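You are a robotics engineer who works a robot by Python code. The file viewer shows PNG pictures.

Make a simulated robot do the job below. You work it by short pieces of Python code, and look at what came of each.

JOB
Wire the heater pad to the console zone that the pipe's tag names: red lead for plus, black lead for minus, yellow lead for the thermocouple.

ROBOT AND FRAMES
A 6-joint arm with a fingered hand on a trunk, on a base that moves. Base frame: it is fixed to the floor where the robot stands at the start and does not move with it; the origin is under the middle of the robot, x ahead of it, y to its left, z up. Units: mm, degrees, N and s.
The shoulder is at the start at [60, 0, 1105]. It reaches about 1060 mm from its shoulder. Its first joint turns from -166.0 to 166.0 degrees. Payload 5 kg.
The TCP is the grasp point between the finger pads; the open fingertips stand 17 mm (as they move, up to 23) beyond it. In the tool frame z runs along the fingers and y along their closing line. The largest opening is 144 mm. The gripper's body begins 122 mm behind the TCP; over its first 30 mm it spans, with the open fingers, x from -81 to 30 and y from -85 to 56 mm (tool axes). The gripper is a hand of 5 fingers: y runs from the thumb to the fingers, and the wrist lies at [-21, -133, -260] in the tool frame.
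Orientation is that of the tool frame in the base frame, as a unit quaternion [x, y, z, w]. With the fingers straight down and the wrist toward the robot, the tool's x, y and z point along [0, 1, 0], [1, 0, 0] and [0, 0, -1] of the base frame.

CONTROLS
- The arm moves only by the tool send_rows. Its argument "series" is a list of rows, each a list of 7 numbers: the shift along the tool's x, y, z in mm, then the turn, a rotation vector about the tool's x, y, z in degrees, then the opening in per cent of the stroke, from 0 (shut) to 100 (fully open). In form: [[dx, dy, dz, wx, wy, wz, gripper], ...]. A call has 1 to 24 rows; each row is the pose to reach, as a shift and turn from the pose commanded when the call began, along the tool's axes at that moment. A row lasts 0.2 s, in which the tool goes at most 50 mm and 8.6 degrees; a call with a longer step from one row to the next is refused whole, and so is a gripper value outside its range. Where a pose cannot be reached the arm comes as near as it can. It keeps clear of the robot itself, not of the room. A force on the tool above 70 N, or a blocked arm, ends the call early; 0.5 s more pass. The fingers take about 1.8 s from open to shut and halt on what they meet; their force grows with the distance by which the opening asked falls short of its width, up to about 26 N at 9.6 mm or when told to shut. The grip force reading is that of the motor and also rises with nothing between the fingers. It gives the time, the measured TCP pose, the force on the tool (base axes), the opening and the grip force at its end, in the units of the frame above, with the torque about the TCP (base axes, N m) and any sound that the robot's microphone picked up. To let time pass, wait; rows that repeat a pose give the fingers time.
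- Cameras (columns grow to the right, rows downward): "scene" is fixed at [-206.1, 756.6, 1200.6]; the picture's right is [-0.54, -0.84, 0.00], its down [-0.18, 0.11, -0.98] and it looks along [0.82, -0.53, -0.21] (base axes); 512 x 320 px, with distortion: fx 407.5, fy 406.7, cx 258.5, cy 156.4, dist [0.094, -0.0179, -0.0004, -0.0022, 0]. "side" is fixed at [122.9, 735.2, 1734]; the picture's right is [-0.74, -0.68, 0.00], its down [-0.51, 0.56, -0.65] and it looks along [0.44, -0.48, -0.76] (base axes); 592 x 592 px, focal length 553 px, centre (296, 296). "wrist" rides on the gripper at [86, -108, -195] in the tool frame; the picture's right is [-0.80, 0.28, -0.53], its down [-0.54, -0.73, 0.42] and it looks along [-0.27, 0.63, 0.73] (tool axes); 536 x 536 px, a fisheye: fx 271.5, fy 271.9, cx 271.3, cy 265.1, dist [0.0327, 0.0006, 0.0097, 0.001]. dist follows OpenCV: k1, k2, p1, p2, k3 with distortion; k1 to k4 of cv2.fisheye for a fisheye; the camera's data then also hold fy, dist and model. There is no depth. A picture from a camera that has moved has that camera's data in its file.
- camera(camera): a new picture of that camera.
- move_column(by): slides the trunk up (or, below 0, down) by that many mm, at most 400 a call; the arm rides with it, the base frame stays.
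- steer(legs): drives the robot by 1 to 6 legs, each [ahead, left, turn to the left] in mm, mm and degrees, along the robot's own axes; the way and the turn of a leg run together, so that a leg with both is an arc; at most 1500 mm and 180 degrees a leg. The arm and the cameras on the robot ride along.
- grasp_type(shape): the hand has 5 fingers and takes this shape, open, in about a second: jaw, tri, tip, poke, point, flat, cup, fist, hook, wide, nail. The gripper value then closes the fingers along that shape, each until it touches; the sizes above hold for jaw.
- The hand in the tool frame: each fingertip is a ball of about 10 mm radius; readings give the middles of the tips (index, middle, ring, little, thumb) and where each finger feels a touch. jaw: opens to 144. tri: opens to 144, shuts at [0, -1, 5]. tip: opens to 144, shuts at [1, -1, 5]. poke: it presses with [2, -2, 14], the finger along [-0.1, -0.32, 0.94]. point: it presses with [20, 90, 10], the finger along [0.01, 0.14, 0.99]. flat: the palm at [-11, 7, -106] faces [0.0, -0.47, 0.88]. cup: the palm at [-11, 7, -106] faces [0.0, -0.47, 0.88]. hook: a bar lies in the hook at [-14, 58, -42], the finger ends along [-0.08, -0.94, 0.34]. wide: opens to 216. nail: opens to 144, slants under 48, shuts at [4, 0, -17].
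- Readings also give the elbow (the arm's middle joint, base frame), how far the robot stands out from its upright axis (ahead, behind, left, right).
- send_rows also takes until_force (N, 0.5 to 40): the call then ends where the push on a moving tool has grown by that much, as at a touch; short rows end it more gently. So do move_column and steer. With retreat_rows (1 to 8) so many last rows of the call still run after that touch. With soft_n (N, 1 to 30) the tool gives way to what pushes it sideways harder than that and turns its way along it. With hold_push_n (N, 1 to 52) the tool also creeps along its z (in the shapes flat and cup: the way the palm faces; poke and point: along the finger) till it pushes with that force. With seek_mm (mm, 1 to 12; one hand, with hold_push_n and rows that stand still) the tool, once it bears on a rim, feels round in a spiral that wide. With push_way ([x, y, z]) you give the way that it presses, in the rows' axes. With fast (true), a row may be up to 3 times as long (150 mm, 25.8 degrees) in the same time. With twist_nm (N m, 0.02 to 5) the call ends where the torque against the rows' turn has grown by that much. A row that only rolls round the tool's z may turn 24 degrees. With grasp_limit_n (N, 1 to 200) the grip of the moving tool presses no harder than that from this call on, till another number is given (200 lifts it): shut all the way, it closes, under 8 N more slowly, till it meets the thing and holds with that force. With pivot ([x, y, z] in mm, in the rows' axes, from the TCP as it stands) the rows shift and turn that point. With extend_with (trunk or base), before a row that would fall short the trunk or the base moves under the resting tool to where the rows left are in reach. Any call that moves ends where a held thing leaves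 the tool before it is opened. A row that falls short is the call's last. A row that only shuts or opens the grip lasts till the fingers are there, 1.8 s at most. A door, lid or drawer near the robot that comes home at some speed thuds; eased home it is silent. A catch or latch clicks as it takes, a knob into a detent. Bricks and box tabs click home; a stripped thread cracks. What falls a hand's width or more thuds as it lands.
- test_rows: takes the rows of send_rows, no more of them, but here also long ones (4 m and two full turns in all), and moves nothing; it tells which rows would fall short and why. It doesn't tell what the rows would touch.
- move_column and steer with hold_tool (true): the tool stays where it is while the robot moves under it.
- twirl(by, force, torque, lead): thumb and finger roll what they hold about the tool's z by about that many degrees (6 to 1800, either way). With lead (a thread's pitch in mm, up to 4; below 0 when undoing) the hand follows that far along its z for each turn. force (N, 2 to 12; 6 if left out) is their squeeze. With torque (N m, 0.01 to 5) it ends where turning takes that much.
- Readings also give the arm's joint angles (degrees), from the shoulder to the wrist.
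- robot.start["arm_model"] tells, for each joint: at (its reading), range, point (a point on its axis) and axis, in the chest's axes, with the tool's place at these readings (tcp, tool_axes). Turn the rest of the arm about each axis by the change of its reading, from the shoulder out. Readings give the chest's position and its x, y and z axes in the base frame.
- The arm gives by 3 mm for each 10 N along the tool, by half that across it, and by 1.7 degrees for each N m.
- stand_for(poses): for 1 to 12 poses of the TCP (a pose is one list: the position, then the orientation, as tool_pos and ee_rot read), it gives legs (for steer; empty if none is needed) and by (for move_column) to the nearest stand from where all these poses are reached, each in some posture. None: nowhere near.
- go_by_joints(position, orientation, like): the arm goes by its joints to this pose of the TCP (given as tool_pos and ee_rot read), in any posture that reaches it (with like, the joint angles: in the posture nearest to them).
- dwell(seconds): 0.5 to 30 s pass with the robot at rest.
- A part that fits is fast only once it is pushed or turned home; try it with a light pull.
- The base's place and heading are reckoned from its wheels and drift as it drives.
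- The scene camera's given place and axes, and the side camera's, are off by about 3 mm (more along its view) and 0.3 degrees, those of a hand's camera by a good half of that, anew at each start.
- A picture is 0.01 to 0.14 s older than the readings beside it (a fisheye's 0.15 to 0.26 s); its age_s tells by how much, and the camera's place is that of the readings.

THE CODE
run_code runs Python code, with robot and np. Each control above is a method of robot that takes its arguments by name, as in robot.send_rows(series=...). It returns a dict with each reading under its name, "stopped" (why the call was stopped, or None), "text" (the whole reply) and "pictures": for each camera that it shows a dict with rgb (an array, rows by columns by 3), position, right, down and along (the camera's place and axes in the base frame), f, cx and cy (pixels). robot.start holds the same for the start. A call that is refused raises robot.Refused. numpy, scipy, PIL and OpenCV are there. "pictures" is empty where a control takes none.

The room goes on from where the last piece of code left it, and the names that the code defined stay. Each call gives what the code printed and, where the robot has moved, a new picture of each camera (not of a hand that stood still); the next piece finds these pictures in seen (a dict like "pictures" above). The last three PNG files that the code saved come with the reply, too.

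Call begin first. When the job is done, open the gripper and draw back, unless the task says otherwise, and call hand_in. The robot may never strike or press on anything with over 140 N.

Request:
begin()

```text
The code runs in /workdir/runs/start0.
time_s: 0.0
tool_pos: [445.2, -263.1, 1183.6]
ee_rot: [0.707, 0.707, 0.0, 0.0]
wrist_force: [1.3, 0.3, 0.2]
torque: [-0.04, 0.02, 0.03]
width: 143.7
grasp_force: 0.0
shape: jaw
fingertips: [[10.0, 81.0, 4.9], [-16.1, 82.4, 5.6], [-39.5, 82.1, 0.3], [-60.7, 79.5, -25.7], [-0.2, -83.6, 2.6]]
joint angles: [48.5, -11.6, 0.0, 109.4, 12.0, 70.3, -78.5]
elbow: [39.6, 24.2, 1460.5]
trunk travel left (down, up): [-514.0, 76.0]
robot x, y, heading: [-1.2, 1.9, -0.0]
stands out: [552.0, 319.0, 319.0, 352.0]
chest position: [0.4, 0.1, 1104.6]
chest axes: [[1.0, 0.0, -0.0003], [0.0, 1.0, 0.0002], [0.0003, -0.0002, 1.0]]
at 0 s; pictures: scene, wrist, side
```

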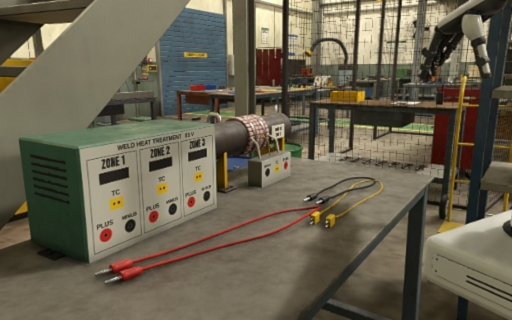

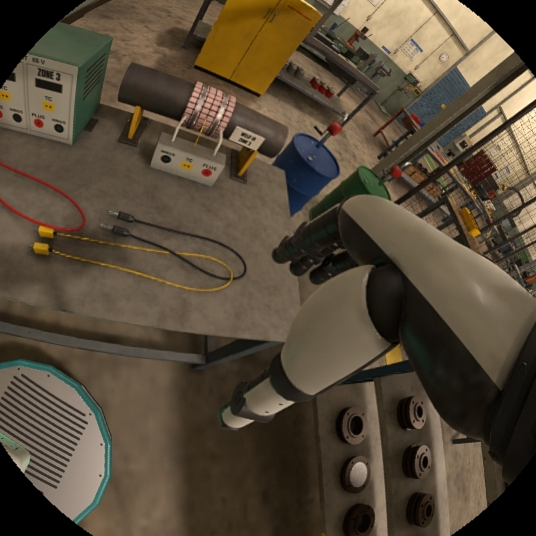

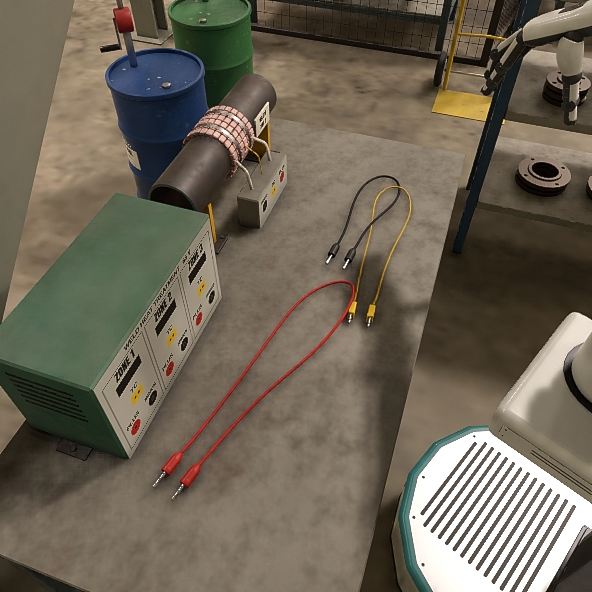

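```python
import cv2, json
from PIL import Image
from scipy.spatial.transform import Rotation as Rot
s=robot.start
for k,v in s.items():
    if k not in('pictures','text'): print(k,v)
for k,p in s['pictures'].items():
    print(k,{a:b for a,b in p.items() if a!='rgb'})
def crop(p,x0,y0,x1,y1,sc,name):
    im=p['rgb'][y0:y1,x0:x1]
    im=cv2.resize(im,None,fx=sc,fy=sc,interpolation=cv2.INTER_CUBIC)
    Image.fromarray(im).save(name)
P0=s['pictures']
crop(P0['scene'],60,90,400,300,4,'a.png')
crop(P0['wrist'],0,30,320,320,4,'b.png')
crop(P0['side'],90,80,430,510,3,'c.png')
```

```text
stopped None
time_s 0.0
tool_pos [445.2, -263.1, 1183.6]
ee_rot [0.707, 0.707, 0.0, 0.0]
wrist_force [1.3, 0.3, 0.2]
torque [-0.04, 0.02, 0.03]
width 143.7
grasp_force 0.0
shape jaw
fingertips [[10.0, 81.0, 4.9], [-16.1, 82.4, 5.6], [-39.5, 82.1, 0.3], [-60.7, 79.5, -25.7], [-0.2, -83.6, 2.6]]
joint angles [48.5, -11.6, 0.0, 109.4, 12.0, 70.3, -78.5]
elbow [39.6, 24.2, 1460.5]
trunk travel left (down, up) [-514.0, 76.0]
robot x, y, heading [-1.2, 1.9, -0.0]
stands out [552.0, 319.0, 319.0, 352.0]
chest position [0.4, 0.1, 1104.6]
chest axes [[1.0, 0.0, -0.0003], [0.0, 1.0, 0.0002], [0.0003, -0.0002, 1.0]]
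arm_model {'at': [48.51, -11.63, 0.0, 109.36, 11.99, 70.31, -78.52], 'range': [[-164.0, 164.0], [-84.0, 118.0], [0.0, 0.0], [2.0, 147.0], [-164.0, 164.0], [-164.0, 164.0], [-172.0, 172.0]], 'point': [[59.7, 0.2, -171.4], [59.7, 0.2, 0.3], [45.5, 16.2, 104.2], [37.8, 24.9, 354.6], [127.4, -76.5, 375.8], [310.6, -283.5, 338.3], [352.7, -283.6, 282.4]], 'axis': [[0.0003, -0.0002, -1.0], [0.7491, 0.6625, 0.0001], [0.0, 0.0, 0.0], [0.7491, 0.6625, 0.0001], [0.6565, -0.7423, -0.1343], [0.9788, 0.1718, 0.1112], [0.6018, -0.0006, -0.7986]], 'slides': [False, False, False, False, False, False, False], 'tcp': [443.9, -262.4, 78.1], 'tool_axes': [[0.0006, 1.0, -0.0003], [1.0, -0.0006, 0.0], [0.0, -0.0003, -1.0]]}
scene {'position': array([-206.1,  756.6, 1200.6]), 'right': array([-0.542 , -0.8404,  0.    ]), 'down': array([-0.1756,  0.1132, -0.9779]), 'along': array([ 0.8218, -0.5301, -0.2089]), 'f': 407.5, 'cx': 258.5, 'cy': 156.4, 'fy': 406.7, 'dist': array([ 0.094 , -0.0179, -0.0004, -0.0022,  0.    ]), 'model': 'radial', 'age_s': 0.083}
wrist {'position': array([ 336.1, -176.9, 1376.9]), 'right': array([ 0.2843, -0.7966,  0.5336]), 'down': array([-0.7258, -0.5424, -0.423 ]), 'along': array([ 0.6263, -0.2671, -0.7324]), 'f': 271.5, 'cx': 271.3, 'cy': 265.1, 'fy': 271.9, 'dist': array([0.0327, 0.0006, 0.0097, 0.001 ]), 'model': 'fisheye', 'age_s': 0.224}
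side {'position': array([ 122.9,  735.2, 1734. ]), 'right': array([-0.7379, -0.675 ,  0.    ]), 'down': array([-0.5126,  0.5604, -0.6505]), 'along': array([ 0.4391, -0.48  , -0.7595]), 'f': 552.8, 'cx': 296.0, 'cy': 296.0, 'age_s': 0.108}
at 0 s; pictures: a.png, b.png, c.png
```

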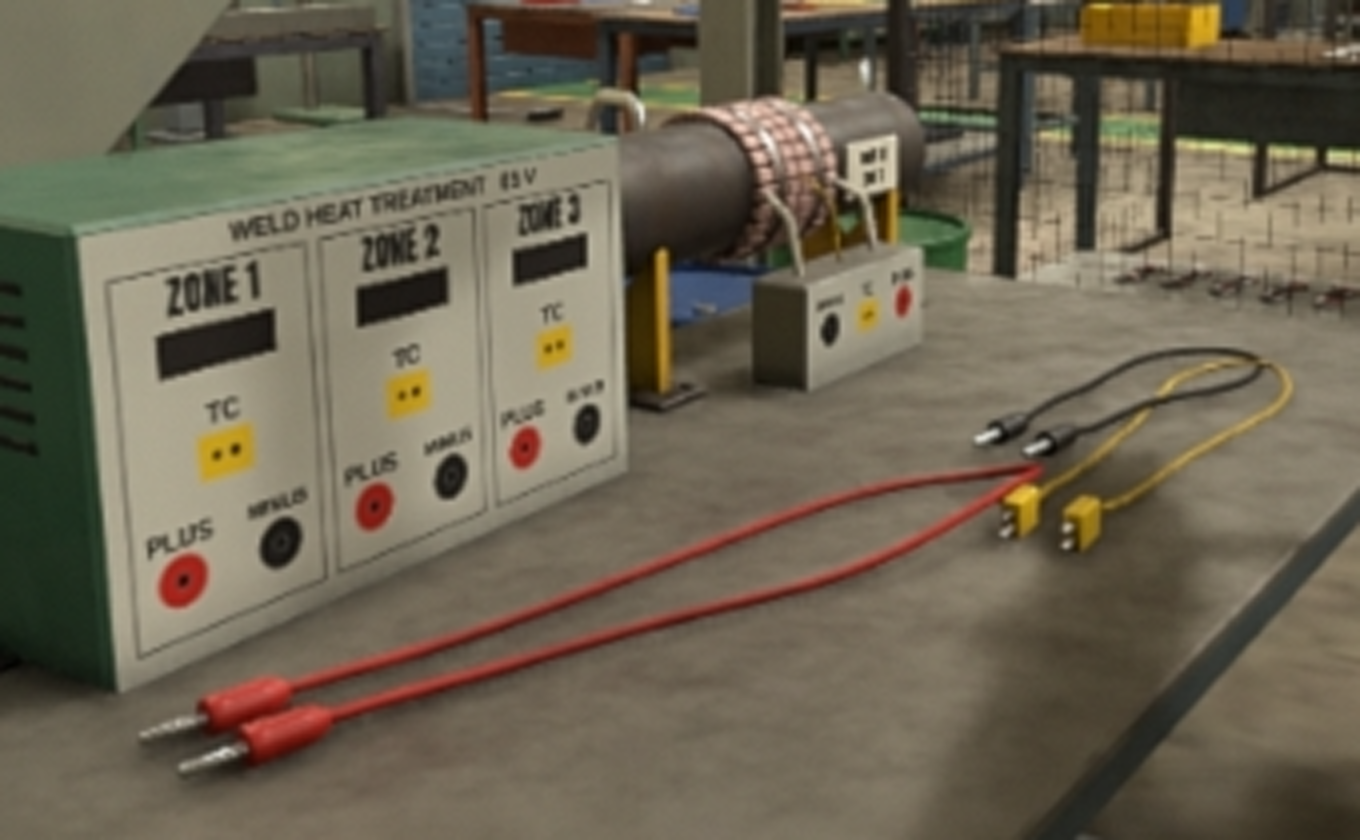

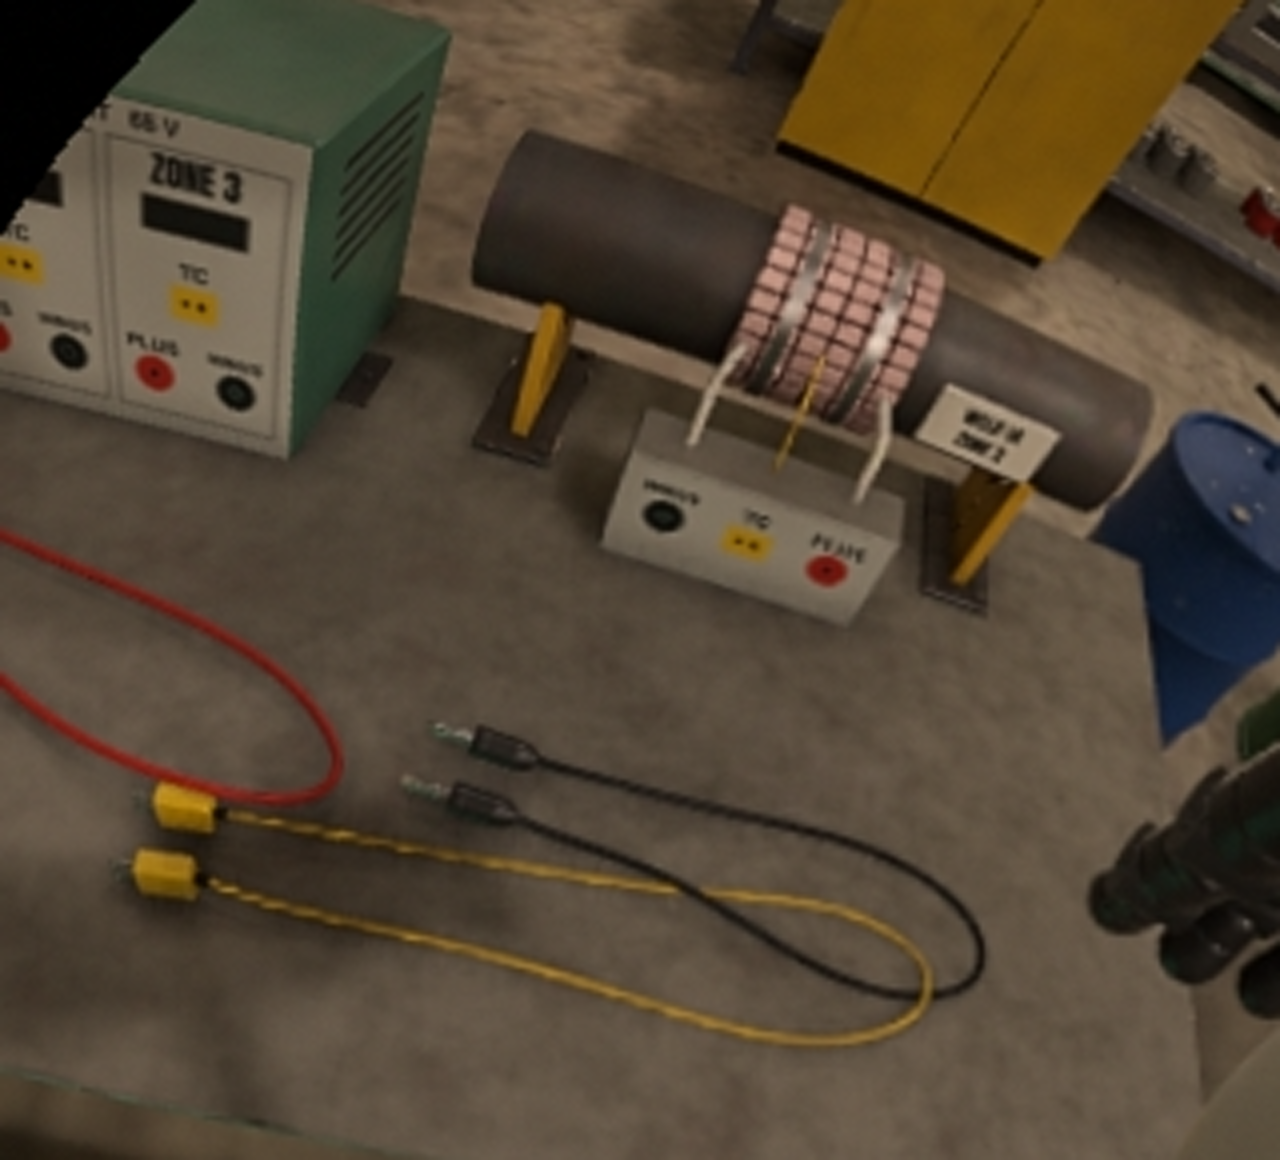

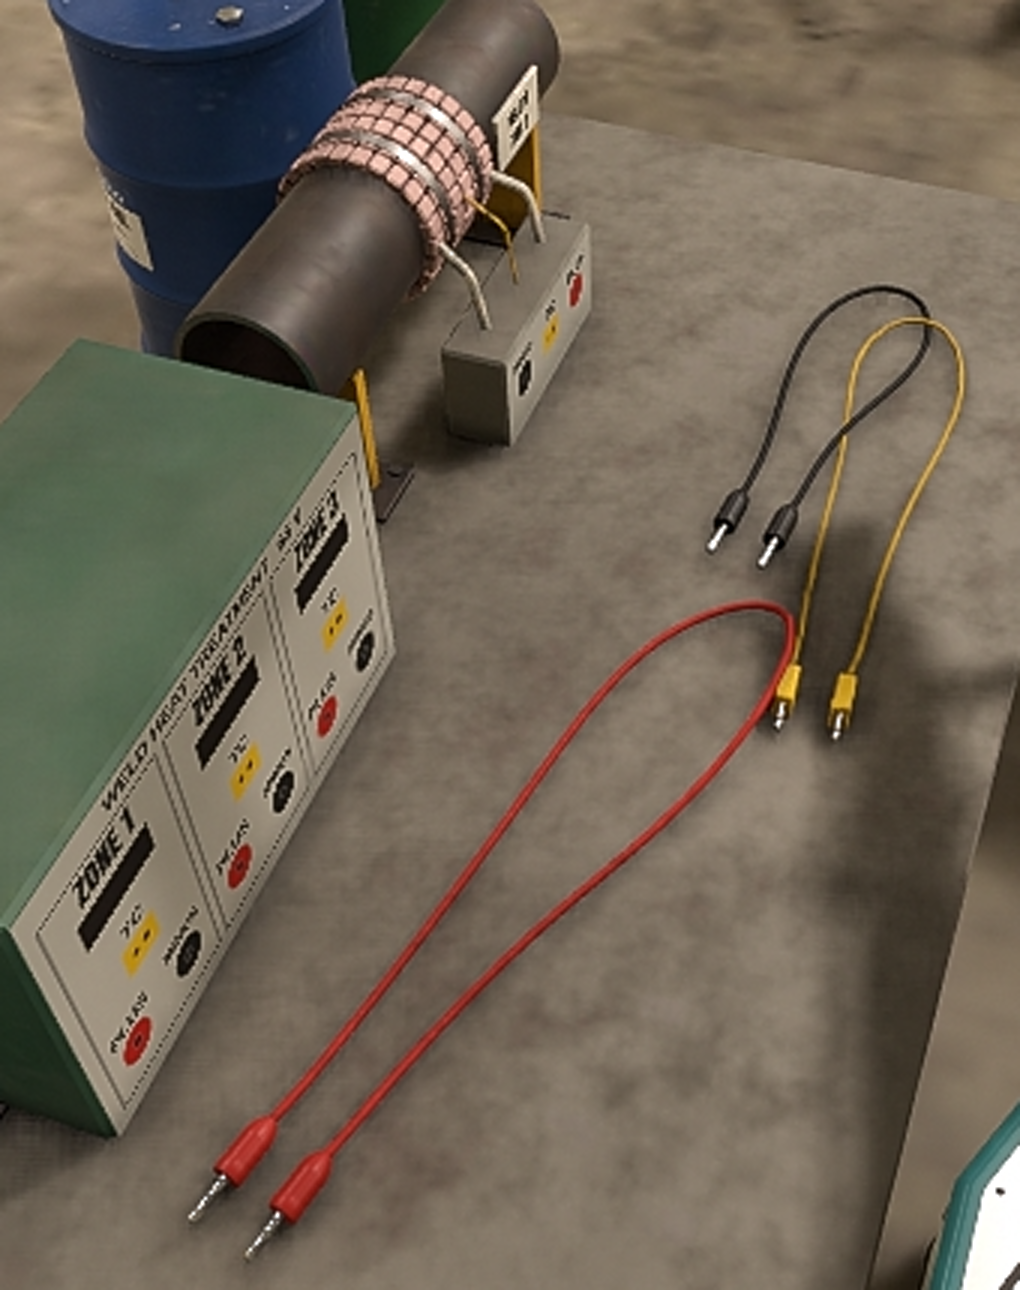

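```python
np.set_printoptions(precision=1,suppress=True,linewidth=160)
def Kof(p): return np.array([[p['f'],0,p['cx']],[0,p.get('fy',p['f']),p['cy']],[0,0,1.]])
def Rcam(p):
    M=np.array([p['right'],p['down'],p['along']],float).T
    U,S,Vt=np.linalg.svd(M); return U@Vt
def ray(p,uv):
    a=np.array(uv,float).reshape(1,1,2)
    m=p.get('model')
    if m=='fisheye': n=cv2.fisheye.undistortPoints(a,Kof(p),np.array(p['dist'],float))[0,0]
    elif m=='radial': n=cv2.undistortPoints(a,Kof(p),np.array(p['dist'],float))[0,0]
    else: n=cv2.undistortPoints(a,Kof(p),None)[0,0]
    d=Rcam(p)@np.array([n[0],n[1],1.]); return np.array(p['position'],float),d/np.linalg.norm(d)
def proj(p,X):
    X=np.atleast_2d(np.array(X,float)); c=(X-np.array(p['position']))@Rcam(p)
    m=p.get('model')
    if m=='fisheye':
        r=np.hypot(c[:,0],c[:,1]); th=np.arctan2(r,c[:,2]); k=p['dist']
        td=th*(1+k[0]*th**2+k[1]*th**4+k[2]*th**6+k[3]*th**8)
        s_=td/np.maximum(r,1e-9)
        o=np.stack([p['f']*c[:,0]*s_+p['cx'],p['fy']*c[:,1]*s_+p['cy']],1)
    else:
        o=cv2.projectPoints(c.reshape(-1,1,3),np.zeros(3),np.zeros(3),Kof(p),np.array(p['dist'],float) if m=='radial' else None)[0].reshape(-1,2)
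    return o if len(o)>1 else o[0]
def tri(obs):
    A=np.zeros((3,3));b=np.zeros(3)
    for p,uv in obs:
        o,d=ray(p,uv);M=np.eye(3)-np.outer(d,d);A+=M;b+=M@o
    X=np.linalg.solve(A,b)
    return X,[np.round(proj(p,X)-np.array(uv),1) for p,uv in obs]
def onz(p,uv,z):
    o,d=ray(p,uv);return o+d*(z-o[2])/d[2]
def onpl(p,uv,P,n):
    o,d=ray(p,uv);return o+d*np.dot(P-o,n)/np.dot(d,n)
A=lambda u,v:(P0['scene'],(60+(u+.5)/4-.5,90+(v+.5)/4-.5))
B=lambda u,v:(P0['wrist'],(0+(u+.5)/4-.5,30+(v+.5)/4-.5))
C=lambda u,v:(P0['side'],(90+(u+.5)/3-.5,80+(v+.5)/3-.5))
pts={'z1p':[A(183,581),C(137,1041)],'z1m':[A(281,543),C(188,955)],'z1t':[A(227,452),C(141,943)],
'z2p':[A(374,507),C(238,866)],'z2m':[A(451,476),C(283,791),B(69,351)],'z2t':[A(408,393),C(245,772),B(19,265)],
'z3p':[A(525,447),C(326,716),B(154,373)],'z3m':[A(587,424),C(365,651),B(235,393)],'z3t':[A(554,347),C(335,624),B(194,306)],
'bm':[A(829,328),C(525,377),B(663,516)],'bt':[A(868,314),C(551,331),B(747,543)],'bp':[A(904,300),C(576,290),B(826,571)],
'con_bl':[A(118,692),C(118,1135)],'con_br':[A(628,470),C(396,668),B(289,458)],'con_tr':[A(617,137),C(356,404),B(314,147)],'con_tl':[A(78,236),C(8,927)],
'box_bl':[A(808,390),C(511,444),B(602,545)],'box_br':[A(921,343),B(848,624)],'box_tr':[A(921,248),C(590,224),B(898,543)],
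'r1tip':[A(140,738),C(192,1218)],'r2tip':[A(180,770),C(248,1256)],'r1back':[A(292,688),C(273,1120)],'r2back':[A(333,715),C(329,1153)],
'k1tip':[A(977,440),C(711,549),B(432,729)],'k2tip':[A(1025,452),C(762,566),B(402,782)],'k1back':[A(1030,416),C(744,490),B(540,762)],'k2back':[A(1076,430),C(793,504),B(518,818)],
'y1':[A(1021,508),C(788,686),B(185,808)],'y2':[A(1082,521),C(843,694),B(165,874)]}
PT={}
for k,o in pts.items():
    X,r=tri(o);PT[k]=X;print(k,X,r)
```

```text
z1p [627.6 590.5 867.9] [array([-0.6,  0.1]), array([ 0.6, -0.4])]
z1m [650.4 535.8 868.4] [array([-0.7,  0.1]), array([ 0.7, -0.4])]
z1t [639.5 562.5 928. ] [array([-0.6,  0.1]), array([ 0.7, -0.4])]
z2p [678.  475.9 867.8] [array([-0.6,  0.1]), array([ 0.6, -0.4])]
z2m [702.1 419.9 867.4] [array([-0.3,  0.6]), array([ 0.5, -0.5]), array([-0.1, -0.4])]
z2t [690.1 447.7 926.6] [array([-0.1,  0.9]), array([ 0.6, -0.4]), array([-0. , -0.8])]
z3p [727.8 360.7 867.4] [array([-0.2,  0.7]), array([ 0.7, -0.4]), array([ 0. , -0.7])]
z3m [751.3 305.6 867.4] [array([-0.1,  0.5]), array([ 0.5, -0.3]), array([ 0. , -0.5])]
z3t [740.  332.7 927. ] [array([-0. ,  0.6]), array([ 0.4, -0.3]), array([-0. , -0.6])]
bm [872.   27.  868.8] [array([0.4, 0.7]), array([ 0.2, -0.3]), array([ 0. , -0.9])]
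bt [896.4 -28.8 868.8] [array([0.2, 0.6]), array([ 0.4, -0.1]), array([ 0.1, -0.8])]
bp [918.5 -83.  869.2] [array([0.1, 0.7]), array([ 0.6, -0.4]), array([ 0.1, -0.9])]
con_bl [613.1 626.6 823.6] [array([-0.8,  0.2]), array([ 0.7, -0.5])]
con_br [764.4 271.5 820.8] [array([-0.8,  1.8]), array([ 0.3, -3.9]), array([-1.5,  0.4])]
con_tr [ 768.7  268.4 1054.8] [array([0.4, 1.2]), array([0.5, 0.2]), array([ 0.4, -1.8])]
con_tl [ 612.7  626.6 1053.2] [array([-0.6,  0.1]), array([ 0.6, -0.4])]
box_bl [859.6  57.3 824.6] [array([-0.1,  0.4]), array([ 0.5, -0.2]), array([ 0.1, -0.5])]
box_br [ 933.8 -114.9  823.8] [array([0.2, 0.2]), array([ 0. , -0.4])]
box_tr [ 934.  -114.4  911.3] [array([0.5, 0.4]), array([-0.3, -0.3]), array([-0.1, -0.4])]
r1tip [538.1 630.3 833.5] [array([-0.3,  0.1]), array([ 0.3, -0.2])]
r2tip [498.9 622.4 833.2] [array([-0.6,  0.1]), array([ 0.5, -0.4])]
r1back [549.5 561.4 833.1] [array([-1.1,  0.3]), array([ 1. , -0.7])]
r2back [510.6 553.3 833.4] [array([-0.9,  0.2]), array([ 0.8, -0.5])]
k1tip [659.9  42.8 832.8] [array([0.2, 1.1]), array([ 0.7, -0.7]), array([-0.1, -1.3])]
k2tip [619.7  32.4 834.1] [array([0.3, 0.8]), array([ 0.4, -0.5]), array([-0.1, -1. ])]
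k1back [680.4 -21.9 835.3] [array([-0.4,  0.7]), array([ 1. , -0.7]), array([-0.1, -0.7])]
k2back [642.7 -34.3 833.8] [array([-0.1,  0.3]), array([ 0.6, -0. ]), array([ 0.1, -0.6])]
y1 [530.2 113.5 838.3] [array([0.1, 0.5]), array([ 0.5, -0.2]), array([ 0.1, -0.9])]
y2 [496.   94.6 838.3] [array([-0.,  0.]), array([0.8, 0.6]), array([ 0.5, -0.9])]
at 0 s; pictures: none, as the robot has not moved
```

```python
ZT=824.
last=dict(robot.start)
def upd(r):
    global last
    last=r; return r
def pose(r=None):
    r=r or last
    return np.array(r['tool_pos'],float),Rot.from_quat(r['ee_rot']).as_matrix()
def show(r=None,tips=False):
    r=r or last
    print('t',r['time_s'],'pos',r['tool_pos'],'q',r['ee_rot'],'F',r['wrist_force'],'T',r['torque'],'w',r['width'],'gf',r['grasp_force'],'stop',r['stopped'])
    if tips: print(r['text'])
G=100.
def rows_to(p,R,g=None,step=30,astep=6,frm=None):
    p0,R0=frm or pose()
    d=R0.T@(np.array(p,float)-p0); w=Rot.from_matrix(R0.T@R).as_rotvec(degrees=True)
    n=max(1,int(np.ceil(max(np.linalg.norm(d)/step,np.linalg.norm(w)/astep))))
    return [list(d*(i+1)/n)+list(w*(i+1)/n)+[G if g is None else g] for i in range(n)]
def goto(p,R=None,g=None,step=30,astep=6,**kw):
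    global G
    if R is None: R=pose()[1]
    if g is not None: G=g
    for it in range(8):
        rows=rows_to(p,R,None,step,astep)
        r=upd(robot.send_rows(series=[[float(x) for x in q] for q in rows[:24]],**kw))
        if r['stopped'] or len(rows)<=24: break
    if r['stopped']: print('STOPPED',r['stopped'])
    return r
def grip(g,n=1,**kw):
    global G
    G=g
    return upd(robot.send_rows(series=[[0,0,0,0,0,0,float(g)]]*n,**kw))
def cam(n): 
    r=robot.camera(camera=n); return r['pictures'][n]
def Rz(a): return Rot.from_euler('z',a,degrees=True).as_matrix()
def Ry(a): return Rot.from_euler('y',a,degrees=True).as_matrix()
def Rx(a): return Rot.from_euler('x',a,degrees=True).as_matrix()
def ori(yaw,tilt=0,roll=0):
    # tool x along heading yaw, z down; tilt>0 leans the fingers toward the heading; roll about the heading
    return Rz(yaw)@Rx(roll)@np.diag([1.,-1,-1])@Ry(tilt)
def quat(R): return [float(x) for x in Rot.from_matrix(R).as_quat()]
def test(p,R):
    r=robot.test_rows(series=[[float(x) for x in q] for q in rows_to(p,R,step=100,astep=15)[-24:]]); return r['text']
print(ori(90),ori(23.5,30))
for sh in ['tri','nail','tip']:
    r=upd(robot.grasp_type(shape=sh)); print(sh,r['fingertips'],r['width'])
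    for g in [25,12]:
        r=grip(g); print(g,r['fingertips'],r['width'])
print(r['text'])
```

```text
[[ 0.  1.  0.]
 [ 1. -0.  0.]
 [ 0.  0. -1.]] [[ 0.8  0.4  0.5]
 [ 0.3 -0.9  0.2]
 [ 0.5  0.  -0.9]]
tri [[11.9, 81.0, 5.1], [-12.9, 81.9, 6.2], [-35.2, -10.2, -75.9], [-51.7, -12.9, -79.4], [-0.2, -83.6, 2.6]] 142.5
25 [[12.2, 27.8, 4.4], [-13.0, 27.0, 3.9], [-35.9, -9.5, -78.2], [-52.2, -11.7, -87.0], [0.3, -29.4, 4.1]] 37.4
12 [[12.1, 19.1, 5.9], [-13.1, 18.6, 6.2], [-34.8, -10.4, -78.8], [-51.0, -11.1, -87.9], [0.1, -19.6, 4.5]] 15.0
nail [[1.0, 81.0, 4.5], [-13.1, -7.6, -62.7], [-34.9, -9.5, -78.2], [-51.0, -11.1, -87.9], [0.2, -81.1, 3.2]] 131.9
25 [[3.0, 28.3, -16.3], [-12.8, -5.1, -66.6], [-34.8, -10.3, -78.7], [-52.2, -11.9, -88.6], [2.0, -29.8, -17.7]] 36.1
12 [[4.8, 17.0, -15.9], [-12.3, -4.8, -68.1], [-35.2, -10.3, -79.8], [-51.9, -12.2, -89.2], [4.0, -19.0, -18.5]] 16.5
tip [[0.8, 78.2, 4.9], [-11.7, -4.7, -67.0], [-34.4, -10.4, -78.7], [-52.2, -12.5, -88.0], [1.1, -80.4, 4.1]] 130.3
25 [[0.2, 26.9, 5.4], [-11.9, -5.5, -66.8], [-34.4, -10.4, -78.7], [-51.1, -12.2, -87.7], [0.0, -28.9, 3.9]] 36.1
12 [[1.7, 9.1, 3.4], [-12.1, -5.3, -71.3], [-34.7, -9.8, -81.8], [-51.0, -12.0, -91.2], [1.1, -12.4, 1.6]] 17.7
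time_s: 14.0
tool_pos: [445.3, -263.3, 1183.5]
ee_rot: [0.707, 0.707, 0.0, 0.0]
wrist_force: [0.6, 0.1, 0.3]
mean force: [0.01, 0.15, 0.01]
torque: [-0.03, 0.02, 0.0]
width: 17.7
grasp_force: 0.1
shape: tip
fingertips: [[1.7, 9.1, 3.4], [-12.1, -5.3, -71.3], [-34.7, -9.8, -81.8], [-51.0, -12.0, -91.2], [1.1, -12.4, 1.6]]
joint angles: [48.5, -11.6, 0.0, 109.3, 12.0, 70.3, -78.5]
elbow: [40.0, 25.7, 1462.7]
joints allow a turn about the tool's z of: [170.0, -70.0]
trunk travel left (down, up): [-514.0, 76.0]
robot x, y, heading: [-1.2, 1.9, -0.0]
stands out: [505.0, 319.0, 319.0, 352.0]
chest position: [0.4, 0.1, 1104.6]
chest axes: [[1.0, 0.0, -0.0002], [0.0, 1.0, 0.0002], [0.0002, -0.0002, 1.0]]
at 14 s; pictures: scene, wrist, side
```

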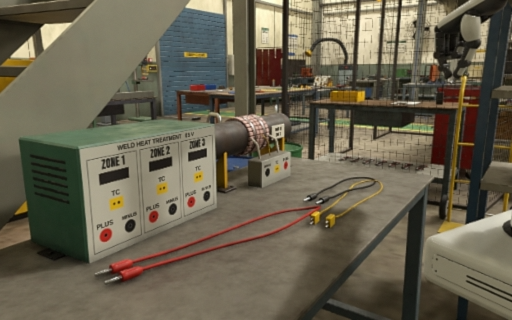

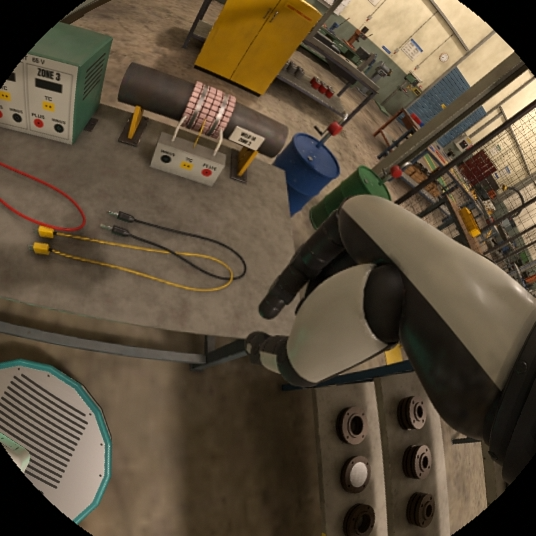

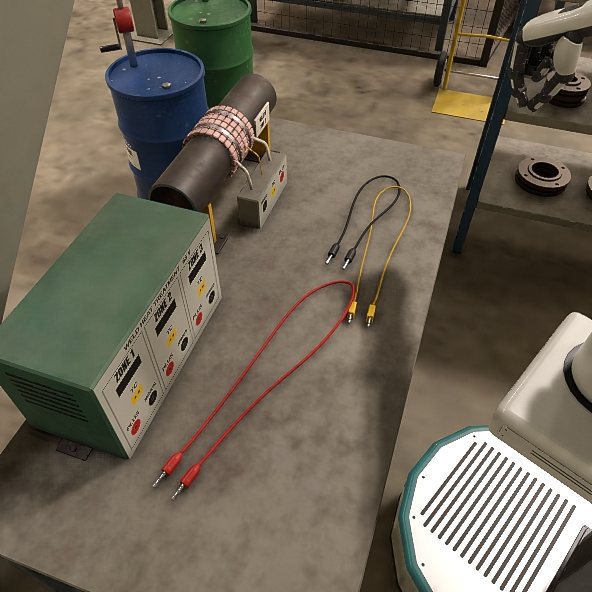

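```python
r=upd(robot.dwell(seconds=1)); print(r['fingertips'],r['width'])
G=25
p=[760,-230,1020];R=ori(90)
print(test(p,R))
goto(p,R);show();print(last['joint angles'],last['elbow'])
W1=cam('wrist')
def zoom(p,X,half,sc,name=None,marks=None):
    u,v=proj(p,X) if len(X)==3 else X
    x0=int(round(u-half));y0=int(round(v-half))
    M=np.array([[sc,0,-sc*x0+(sc-1)/2],[0,sc,-sc*y0+(sc-1)/2]],float)
    im=cv2.warpAffine(p['rgb'],M,(int(2*half*sc),int(2*half*sc)),flags=cv2.INTER_CUBIC)
    if marks is not None:
        for m in marks:
            q=M@np.append(proj(p,m),1); cv2.drawMarker(im,(int(round(q[0])),int(round(q[1]))),(0,255,255),cv2.MARKER_CROSS,9,1)
    if name: Image.fromarray(im).save(name); print(name,'origin',x0,y0,'scale',sc)
    ZI[name]=(p,x0,y0,sc)
    return im
ZI={}
def Z(name,u,v):
    p,x0,y0,sc=ZI[name]; return (p,(x0+(u-(sc-1)/2)/sc,y0+(v-(sc-1)/2)/sc))
zoom(W1,PT['bp']+[0,0,30],100,5,'a.png')
```

```text
[[1.1, 18.8, 5.9], [-12.2, -4.6, -67.4], [-34.6, -9.8, -80.4], [-51.3, -11.7, -88.1], [0.1, -19.8, 5.0]] 14.8
every row is in reach
fingertips at the last pose, as now bent (base frame): [[778.0, -229.0, 1014.0], [754.0, -241.0, 1087.0], [749.0, -264.0, 1099.0], [747.0, -280.0, 1108.0], [739.0, -229.0, 1015.0]]
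t 18.3 pos [760.1, -228.2, 1020.4] q [0.707, 0.707, -0.001, -0.001] F [-0.3, 0.2, 0.5] T [-0.04, 0.01, 0.01] w 33.1 gf 0.1 stop None
[23.9, 31.8, 0.0, 78.3, 12.1, 43.8, -49.7] [258.4, -87.5, 1384.6]
a.png origin 77 102 scale 5
at 18 s; pictures: scene, wrist, side, a.png
```

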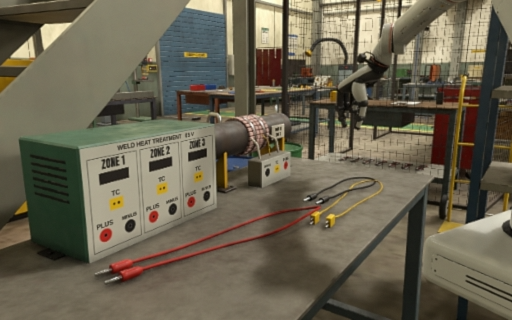

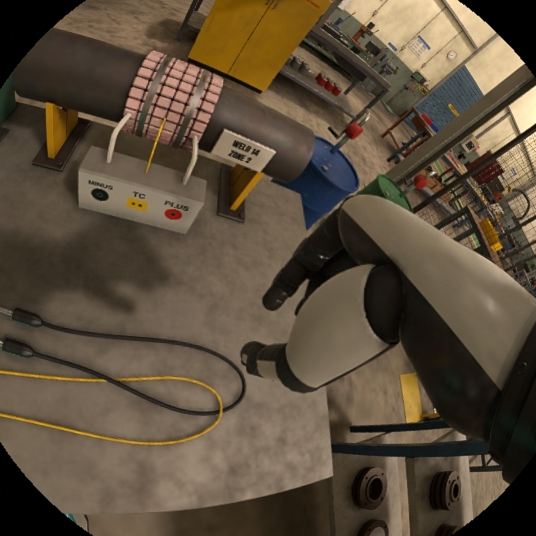

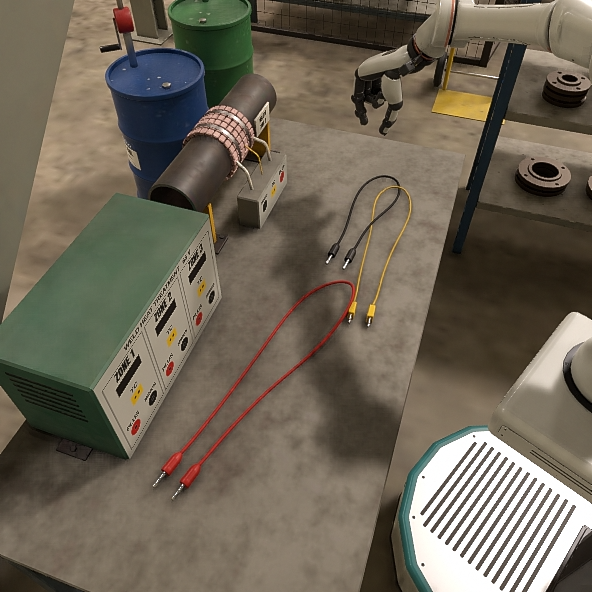

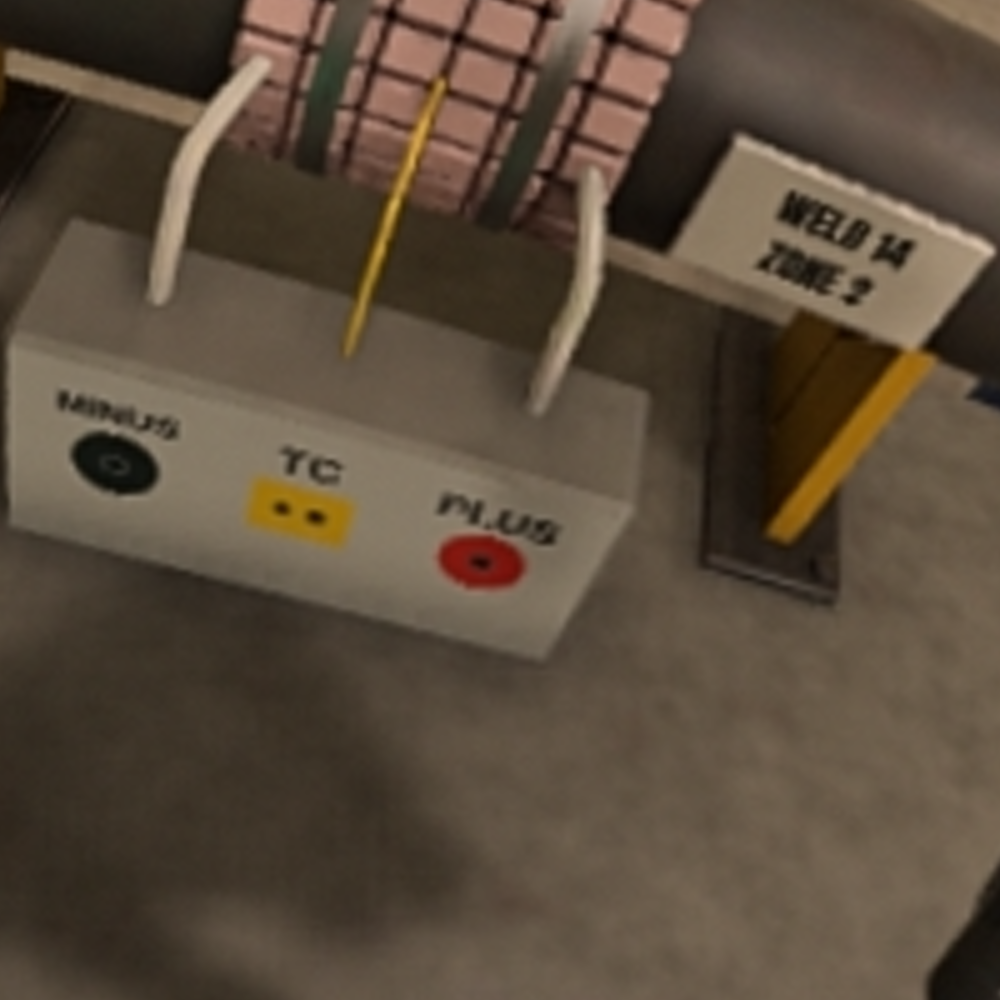

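```python
CAM=np.array([86,-108,-195.]);WR=np.array([-21,-133,-260.])
R=ori(90,-15,0)
R=Ry(-25)@R
p=np.array([590,30,905.])
print('cam',p+R@CAM,'wrist',p+R@WR, 'z',R[:,2])
goto([700,-100,1020],ori(90))
print(test(p,R))
```

```text
cam [ 421.9  163.5 1009.9] wrist [ 361.    77.  1081.3] z [ 0.4 -0.3 -0.9]
would fall short: row 2, 3 (row 2: the arm can't take that pose from this posture; short by 57.0 mm and 8.0 degrees; another posture of the arm reaches the last pose; with extend_with the robot looks for a place from which the rows are in reach)
fingertips at the last pose, as now bent (base frame): [[617.0, 28.0, 909.0], [557.0, 35.0, 962.0], [545.0, 16.0, 976.0], [537.0, 3.0, 986.0], [566.0, 28.0, 886.0]]
at 20 s; pictures: scene, wrist, side
```

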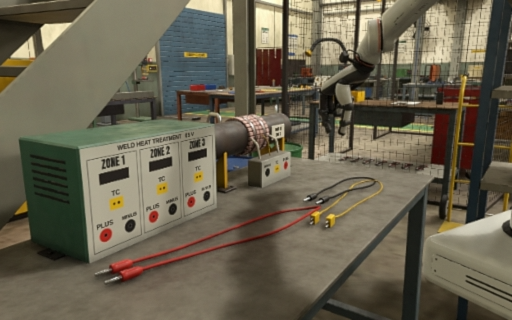

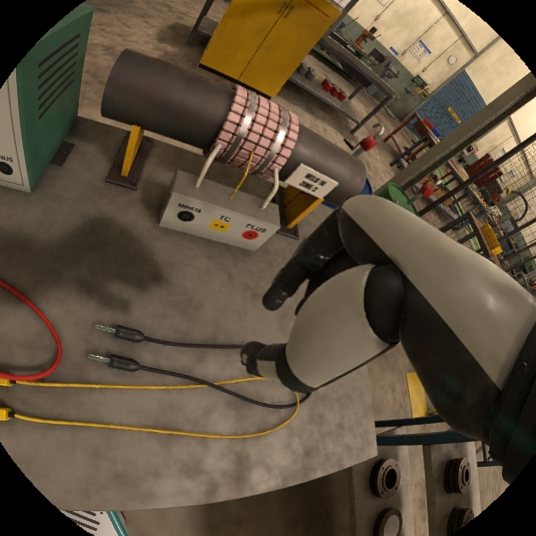

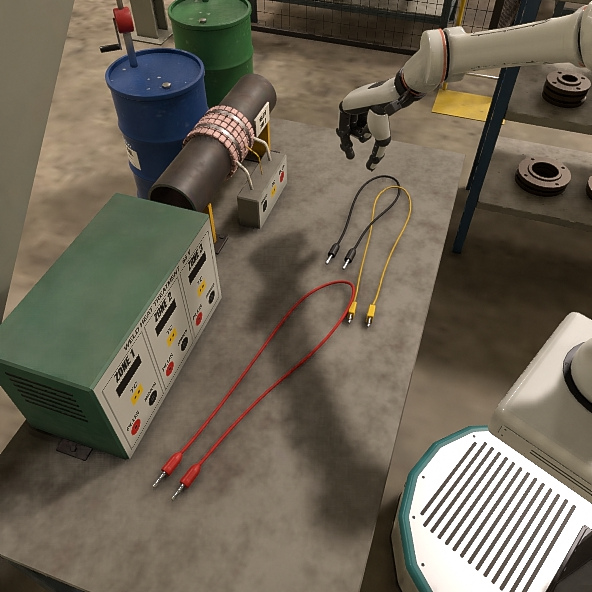

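```python
from scipy.optimize import least_squares
AM=robot.start['arm_model']
JA=np.array(AM['at']);JP=np.array(AM['point']);JX=np.array(AM['axis']);JR=np.array(AM['range'])
T0=np.array(AM['tcp']);TA=Rot.from_matrix(np.array(AM['tool_axes']).T).as_matrix()
def chest(r=None):
    r=r or last
    return np.array(r['chest position']),Rot.from_matrix(np.array(r['chest axes']).T).as_matrix()
def fk(q,ch=None):
    cp,cR=ch or chest()
    R=cR.copy();t=cp.copy();pts=[]
    for i in range(7):
        pts.append(R@JP[i]+t)
        if i==2: continue
        Ri=Rot.from_rotvec(JX[i]/np.linalg.norm(JX[i])*np.radians(q[i]-JA[i])).as_matrix()
        t=t+R@(JP[i]-Ri@JP[i]);R=R@Ri
    return R@T0+t,R@TA,np.array(pts)
IDX=[0,1,3,4,5,6]
def ik(p,R,q0=None,ch=None):
    q0=np.array(q0 if q0 is not None else last['joint angles'],float)
    def f(x):
        q=np.zeros(7);q[IDX]=x;a,b,_=fk(q,ch)
        return np.r_[a-p,Rot.from_matrix(b@R.T).as_rotvec()*300]
    s=least_squares(f,np.clip(q0[IDX],JR[IDX,0]+.1,JR[IDX,1]-.1),bounds=(JR[IDX,0],JR[IDX,1]),max_nfev=40)
    q=np.zeros(7);q[IDX]=s.x;return q,np.linalg.norm(s.fun)
def ikpath(p,R,q0=None,frm=None,ch=None,n=5):
    q=np.array(q0 if q0 is not None else last['joint angles'],float)
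    p0,R0=frm or fk(q,ch)[:2]
    w=Rot.from_matrix(R0.T@R).as_rotvec();E=0
    for i in range(1,n+1):
        q,e=ik(p0+(np.array(p)-p0)*i/n,R0@Rot.from_rotvec(w*i/n).as_matrix(),q,ch);E=max(E,e)
    return q,E
a,b,pp=fk(last['joint angles']);print(a,last['tool_pos'],last['joint angles']);print(pp)
print((pp-a)@b)
for nm,p,R in [('look',[590,30,905],Ry(-25)@ori(90,-15)),('look2',[560,50,890],ori(90,0)),('look3',[560,50,890],Ry(-15)@ori(90,10)),
  ('k1',[675,-5,838],ori(107,25)),('r1',[547,580,838],ori(99,25)),('y2',[496,95,843],ori(105,25)),
  ('bm',PT['bm'],ori(23.5,25)),('bp',PT['bp'],ori(23.5,25)),('z2p',PT['z2p'],ori(23.5,25)),('z2t',PT['z2t'],ori(23.5,25))]:
    q,e=ikpath(np.array(p,float),R);print(nm,q,round(e,1),fk(q)[2][[3,5,6]].ravel())
```

```text
[ 699.  -101.1 1021.4] [699.5, -100.7, 1021.0] [13.6, 16.1, 0.0, 101.1, 9.4, 32.0, -34.7]
[[  61.4    0.   934.1]
 [  61.6    0.  1105.8]
 [  90.3   -6.9 1207.7]
 [ 193.9  -31.8 1434.6]
 [ 324.7  -63.5 1409.4]
 [ 565.7 -121.8 1281.6]
 [ 607.8 -122.  1225.7]]
[[ 100.  -637.8   87.2]
 [  99.8 -637.6  -84.5]
 [  92.9 -608.9 -186.3]
 [  67.9 -505.4 -413.3]
 [  36.4 -374.5 -388. ]
 [ -21.3 -133.3 -260.2]
 [ -21.3  -91.2 -204.3]]
look [-14.4  12.    0.  144.9  50.4 -51.2 -16.9] 0.0 [ 170.2   27.9 1443.5  360.6   76.8 1081.4  421.6   62.3 1050.3]
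look2 [ -4.5   7.4   0.  134.9 -76.9   3.2  78.8] 0.0 [ 146.3    6.7 1451.4  426.7   28.6 1150.2  468.8   28.7 1094.3]
look3 [   3.     8.1    0.   145.7  149.1   32.3 -163.8] 0.0 [ 150.3   -4.6 1450.4  365.9  -16.2 1099.5  420.8   -6.5 1057.2]
k1 [ 17.7  39.6   0.  100.3  56.6  48.4 -94.1] 0.0 [ 305.1  -77.8 1353.3  585.3 -167.6 1064.8  618.7 -132.7 1014.1]
r1 [-49.1  42.    0.   95.7 -98.8   8.7 140.1] 0.0 [ 236.   201.1 1342.1  435.6  431.4 1064.8  473.5  461.4 1014.1]
y2 [  10.7   17.8    0.   138.7   87.1   40.4 -117.7] 0.0 [ 204.8  -27.  1430.4  400.7  -64.3 1069.8  435.3  -30.7 1019.1]
bm [ -8.7  49.    0.   77.4 -69.7  41.  117.7] 0.0 [ 351.1   44.3 1307.9  700.3   97.6 1095.6  738.8   68.5 1045. ]
bp [  1.   55.4   0.   65.6 -60.2  36.8 102.4] 0.0 [ 375.2   -5.5 1274.   746.7  -12.3 1095.9  785.2  -41.5 1045.3]
z2p [-50.9  59.2   0.   58.7 -71.   81.6 123.4] 0.0 [ 266.1  251.4 1252.8  506.2  546.6 1094.6  544.7  517.4 1044. ]
z2t [-48.6  52.    0.   63.1 -70.9  82.1 119.5] 0.0 [ 261.9  227.4 1292.4  518.3  518.4 1153.3  556.8  489.2 1102.7]
at 20 s; pictures: none, as the robot has not moved
```

```python
cp,cR=chest()
L=[('look',[590,30,905],Ry(-25)@ori(90,-15)),('look2',[560,50,890],ori(90,0)),
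  ('k1',[675,-5,838],ori(107,30)),('r1',[547,580,838],ori(99,30)),('y2',[496,95,843],ori(105,30)),
  ('bm',PT['bm'],ori(23.5,30)),('bp',PT['bp'],ori(23.5,30)),('z2p',PT['z2p'],ori(23.5,30)),('z2t',PT['z2t'],ori(23.5,30))]
for dz in [-150,-250,-350]:
    ch=(cp+[0,0,dz],cR);print(dz)
    q0,e=ik(np.array([700,-100,1020.]),ori(90),None,ch)
    for nm,p,R in L:
        q,e=ikpath(np.array(p,float),R,q0,ch=ch);print(' ',nm,q,round(e,1),fk(q,ch)[2][[3,5]].ravel())
for uv in [(462,152),(362,590),(410,380),(0,560),(270,115)]: print(onz(P0['side'],uv,824))
```

```text
-150
  look [ -14.4  -11.9    0.   141.  -118.2   30.6  102.8] 0.0 [  28.5   -8.5 1310.   360.6   76.7 1081.4]
  look2 [ -4.5  -8.5   0.  126.9 -13.7  28.6   2.2] 0.0 [  48.6   -0.9 1311.4  426.7   28.7 1150.1]
  k1 [ 19.4  27.7   0.   96.3  40.5  62.8 -78.2] 0.0 [ 249.9  -66.  1250.4  591.  -186.  1052.7]
  r1 [-47.6  27.4   0.   96.9 -23.9  11.8  65. ] 0.0 [ 195.2  146.  1251.6  438.5  412.4 1052.6]
  y2 [ 13.6  -1.8   0.  135.   53.5  51.2 -81.7] 0.0 [  89.4   -6.5 1310.5  405.7  -82.9 1057.7]
  bm [ -8.2  35.7   0.   79.  -61.5  44.7 106.3] 0.0 [ 297.8   34.3 1219.8  682.6   90.  1083.5]
  bp [  1.7  42.8   0.   67.3 -51.1  40.7  91.1] 0.0 [ 330.7   -8.  1188.5  729.   -19.9 1083.8]
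  z2p [-51.6  46.8   0.   60.8 -74.3  88.1 117.3] 0.0 [ 238.4  223.2 1169.3  488.6  538.9 1082.5]
  z2t [-49.3  41.7   0.   61.  -74.3  90.2 111.2] 0.0 [ 234.2  200.8 1193.6  500.7  510.7 1141.2]
-250
  look [-14.4 -20.3   0.  132.6 -82.8  29.6  64.2] 0.0 [ -21.3  -21.2 1201.2  360.6   76.7 1081.4]
  look2 [ -4.5 -13.1   0.  116.7 -16.2  45.9  -5.1] 0.0 [  20.1   -3.2 1209.2  426.7   28.7 1150.2]
  k1 [ 19.4  21.5   0.   90.5  31.3  71.4 -69.3] 0.0 [ 218.4  -55.  1170.5  590.9 -186.  1052.7]
  r1 [-47.6  21.1   0.   91.1 -16.2  25.4  49.9] 0.0 [ 172.4  121.1 1171.5  438.5  412.4 1052.6]
  y2 [ 13.6 -11.    0.  128.2  37.9  60.8 -65.7] 0.0 [  33.7    6.9 1210.5  405.7  -82.9 1057.7]
  bm [ -8.2  31.6   0.   71.2 -55.2  54.7  90.9] 0.0 [ 278.2   31.4 1136.4  682.6   90.  1083.5]
  bp [  1.7  39.7   0.   58.4 -45.8  52.3  76.7] 0.0 [ 317.6   -7.6 1102.9  729.   -19.9 1083.8]
  z2p [-51.6  44.3   0.   50.9 -76.9  99.1 103.5] 0.0 [ 232.7  215.9 1081.1  488.6  538.9 1082.5]
  z2t [-49.3  41.5   0.   47.3 -78.  102.8  95.6] 0.0 [ 233.8  200.3 1094.3  500.7  510.7 1141.2]
-350
  look [-14.4 -23.2   0.  120.7 -60.7  37.6  34.6] 0.0 [ -38.3  -25.6 1096.4  360.6   76.7 1081.4]
  look2 [ -4.5 -13.5   0.  103.1 -20.3  62.5 -11.3] 0.0 [  17.9   -3.3 1109.   426.7   28.7 1150.2]
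  k1 [ 19.4  18.5   0.   80.5  23.   82.1 -62.3] 0.0 [ 203.   -49.5 1078.6  590.9 -186.  1052.7]
  r1 [-47.6  18.1   0.   81.  -16.8  40.4  42.1] 0.0 [ 161.2  108.9 1079.7  438.5  412.4 1052.6]
  y2 [ 13.6 -15.3   0.  117.6  26.6  72.3 -55.7] 0.0 [   8.    13.1 1107.4  405.7  -82.9 1057.7]
  bm [ -8.2  31.4   0.   57.5 -52.8  68.   76.2] 0.0 [ 277.4   31.3 1037.   682.6   90.  1083.5]
  bp [  1.7  42.    0.   40.6 -44.9  68.6  62.1] 0.0 [ 327.5   -7.9  992.2  729.   -19.9 1083.8]
  z2p [-51.6  50.    0.   27.  -85.3 116.8  81.6] 0.0 [ 245.7  232.4  952.7  488.6  538.9 1082.5]
  z2t [-49.4  53.8   0.   11.8 -91.  125.4  66.9] 5.8 [ 262.7  234.3  932.7  495.7  505.5 1137.5]
[ 664.3 -542.8  824. ]
[187.4 519.1 824. ]
[344.5 169.  824. ]
[624.1 861.9 824. ]
[1191.3 -316.7  824. ]
at 20 s; pictures: none, as the robot has not moved
```

```python
r=upd(robot.move_column(by=-250,hold_tool=True));show();print(r['joint angles'],r['chest position'],r['stands out'])
R=Ry(-25)@ori(90,-15);p=np.array([590,30,905.])
print(test(p,R)); print(ikpath(p,R))
```

```text
t 24.1 pos [699.6, -101.0, 1020.9] q [0.708, 0.706, 0.0, 0.0] F [0.2, 0.9, -0.5] T [-0.02, -0.02, -0.03] w 33.1 gf 0.0 stop None
[13.6, 12.8, 0.0, 70.1, -10.7, 71.9, -35.4] [1.0, 0.2, 856.1] [762.0, 319.0, 319.0, 319.0]
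every row is in reach
fingertips at the last pose, as now bent (base frame): [[615.0, 28.0, 910.0], [555.0, 35.0, 963.0], [543.0, 16.0, 977.0], [536.0, 3.0, 988.0], [564.0, 28.0, 888.0]]
(array([-14.3, -20.1,   0. , 132.5, -82.9,  29.4,  64.4]), np.float64(6.690667794426658e-13))
at 24 s; pictures: scene, wrist, side
```

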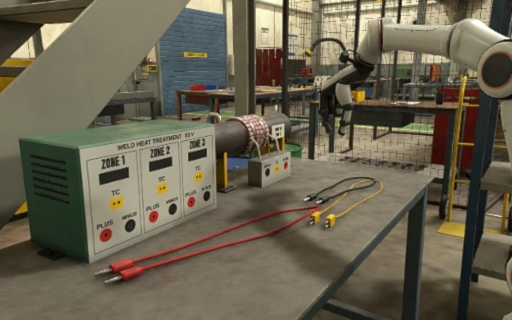

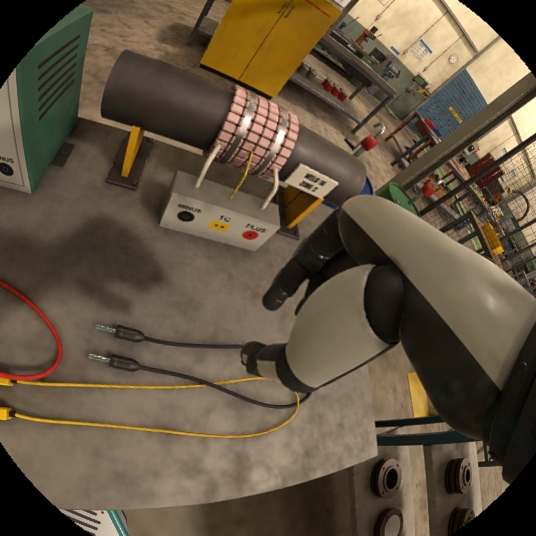

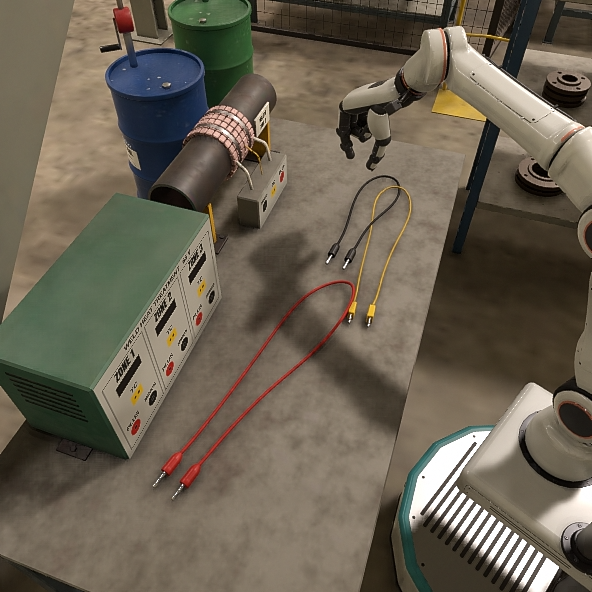

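```python
goto(p+[10,20,-10],R);show();print(last['joint angles'])
robot.dwell(seconds=0.5)
W2=cam('wrist')
zoom(W2,np.array([512,112,838.]),55,10,'a.png');
```

```text
t 26.9 pos [599.2, 52.8, 894.2] q [0.703, 0.666, 0.06, 0.242] F [-0.3, -0.7, -0.6] T [0.01, -0.01, 0.0] w 33.1 gf 0.1 stop None
[-17.4, -16.9, 0.0, 131.6, -87.9, 32.1, 69.7]
a.png origin 89 347 scale 10
at 27 s; pictures: scene, wrist, side, a.png
```

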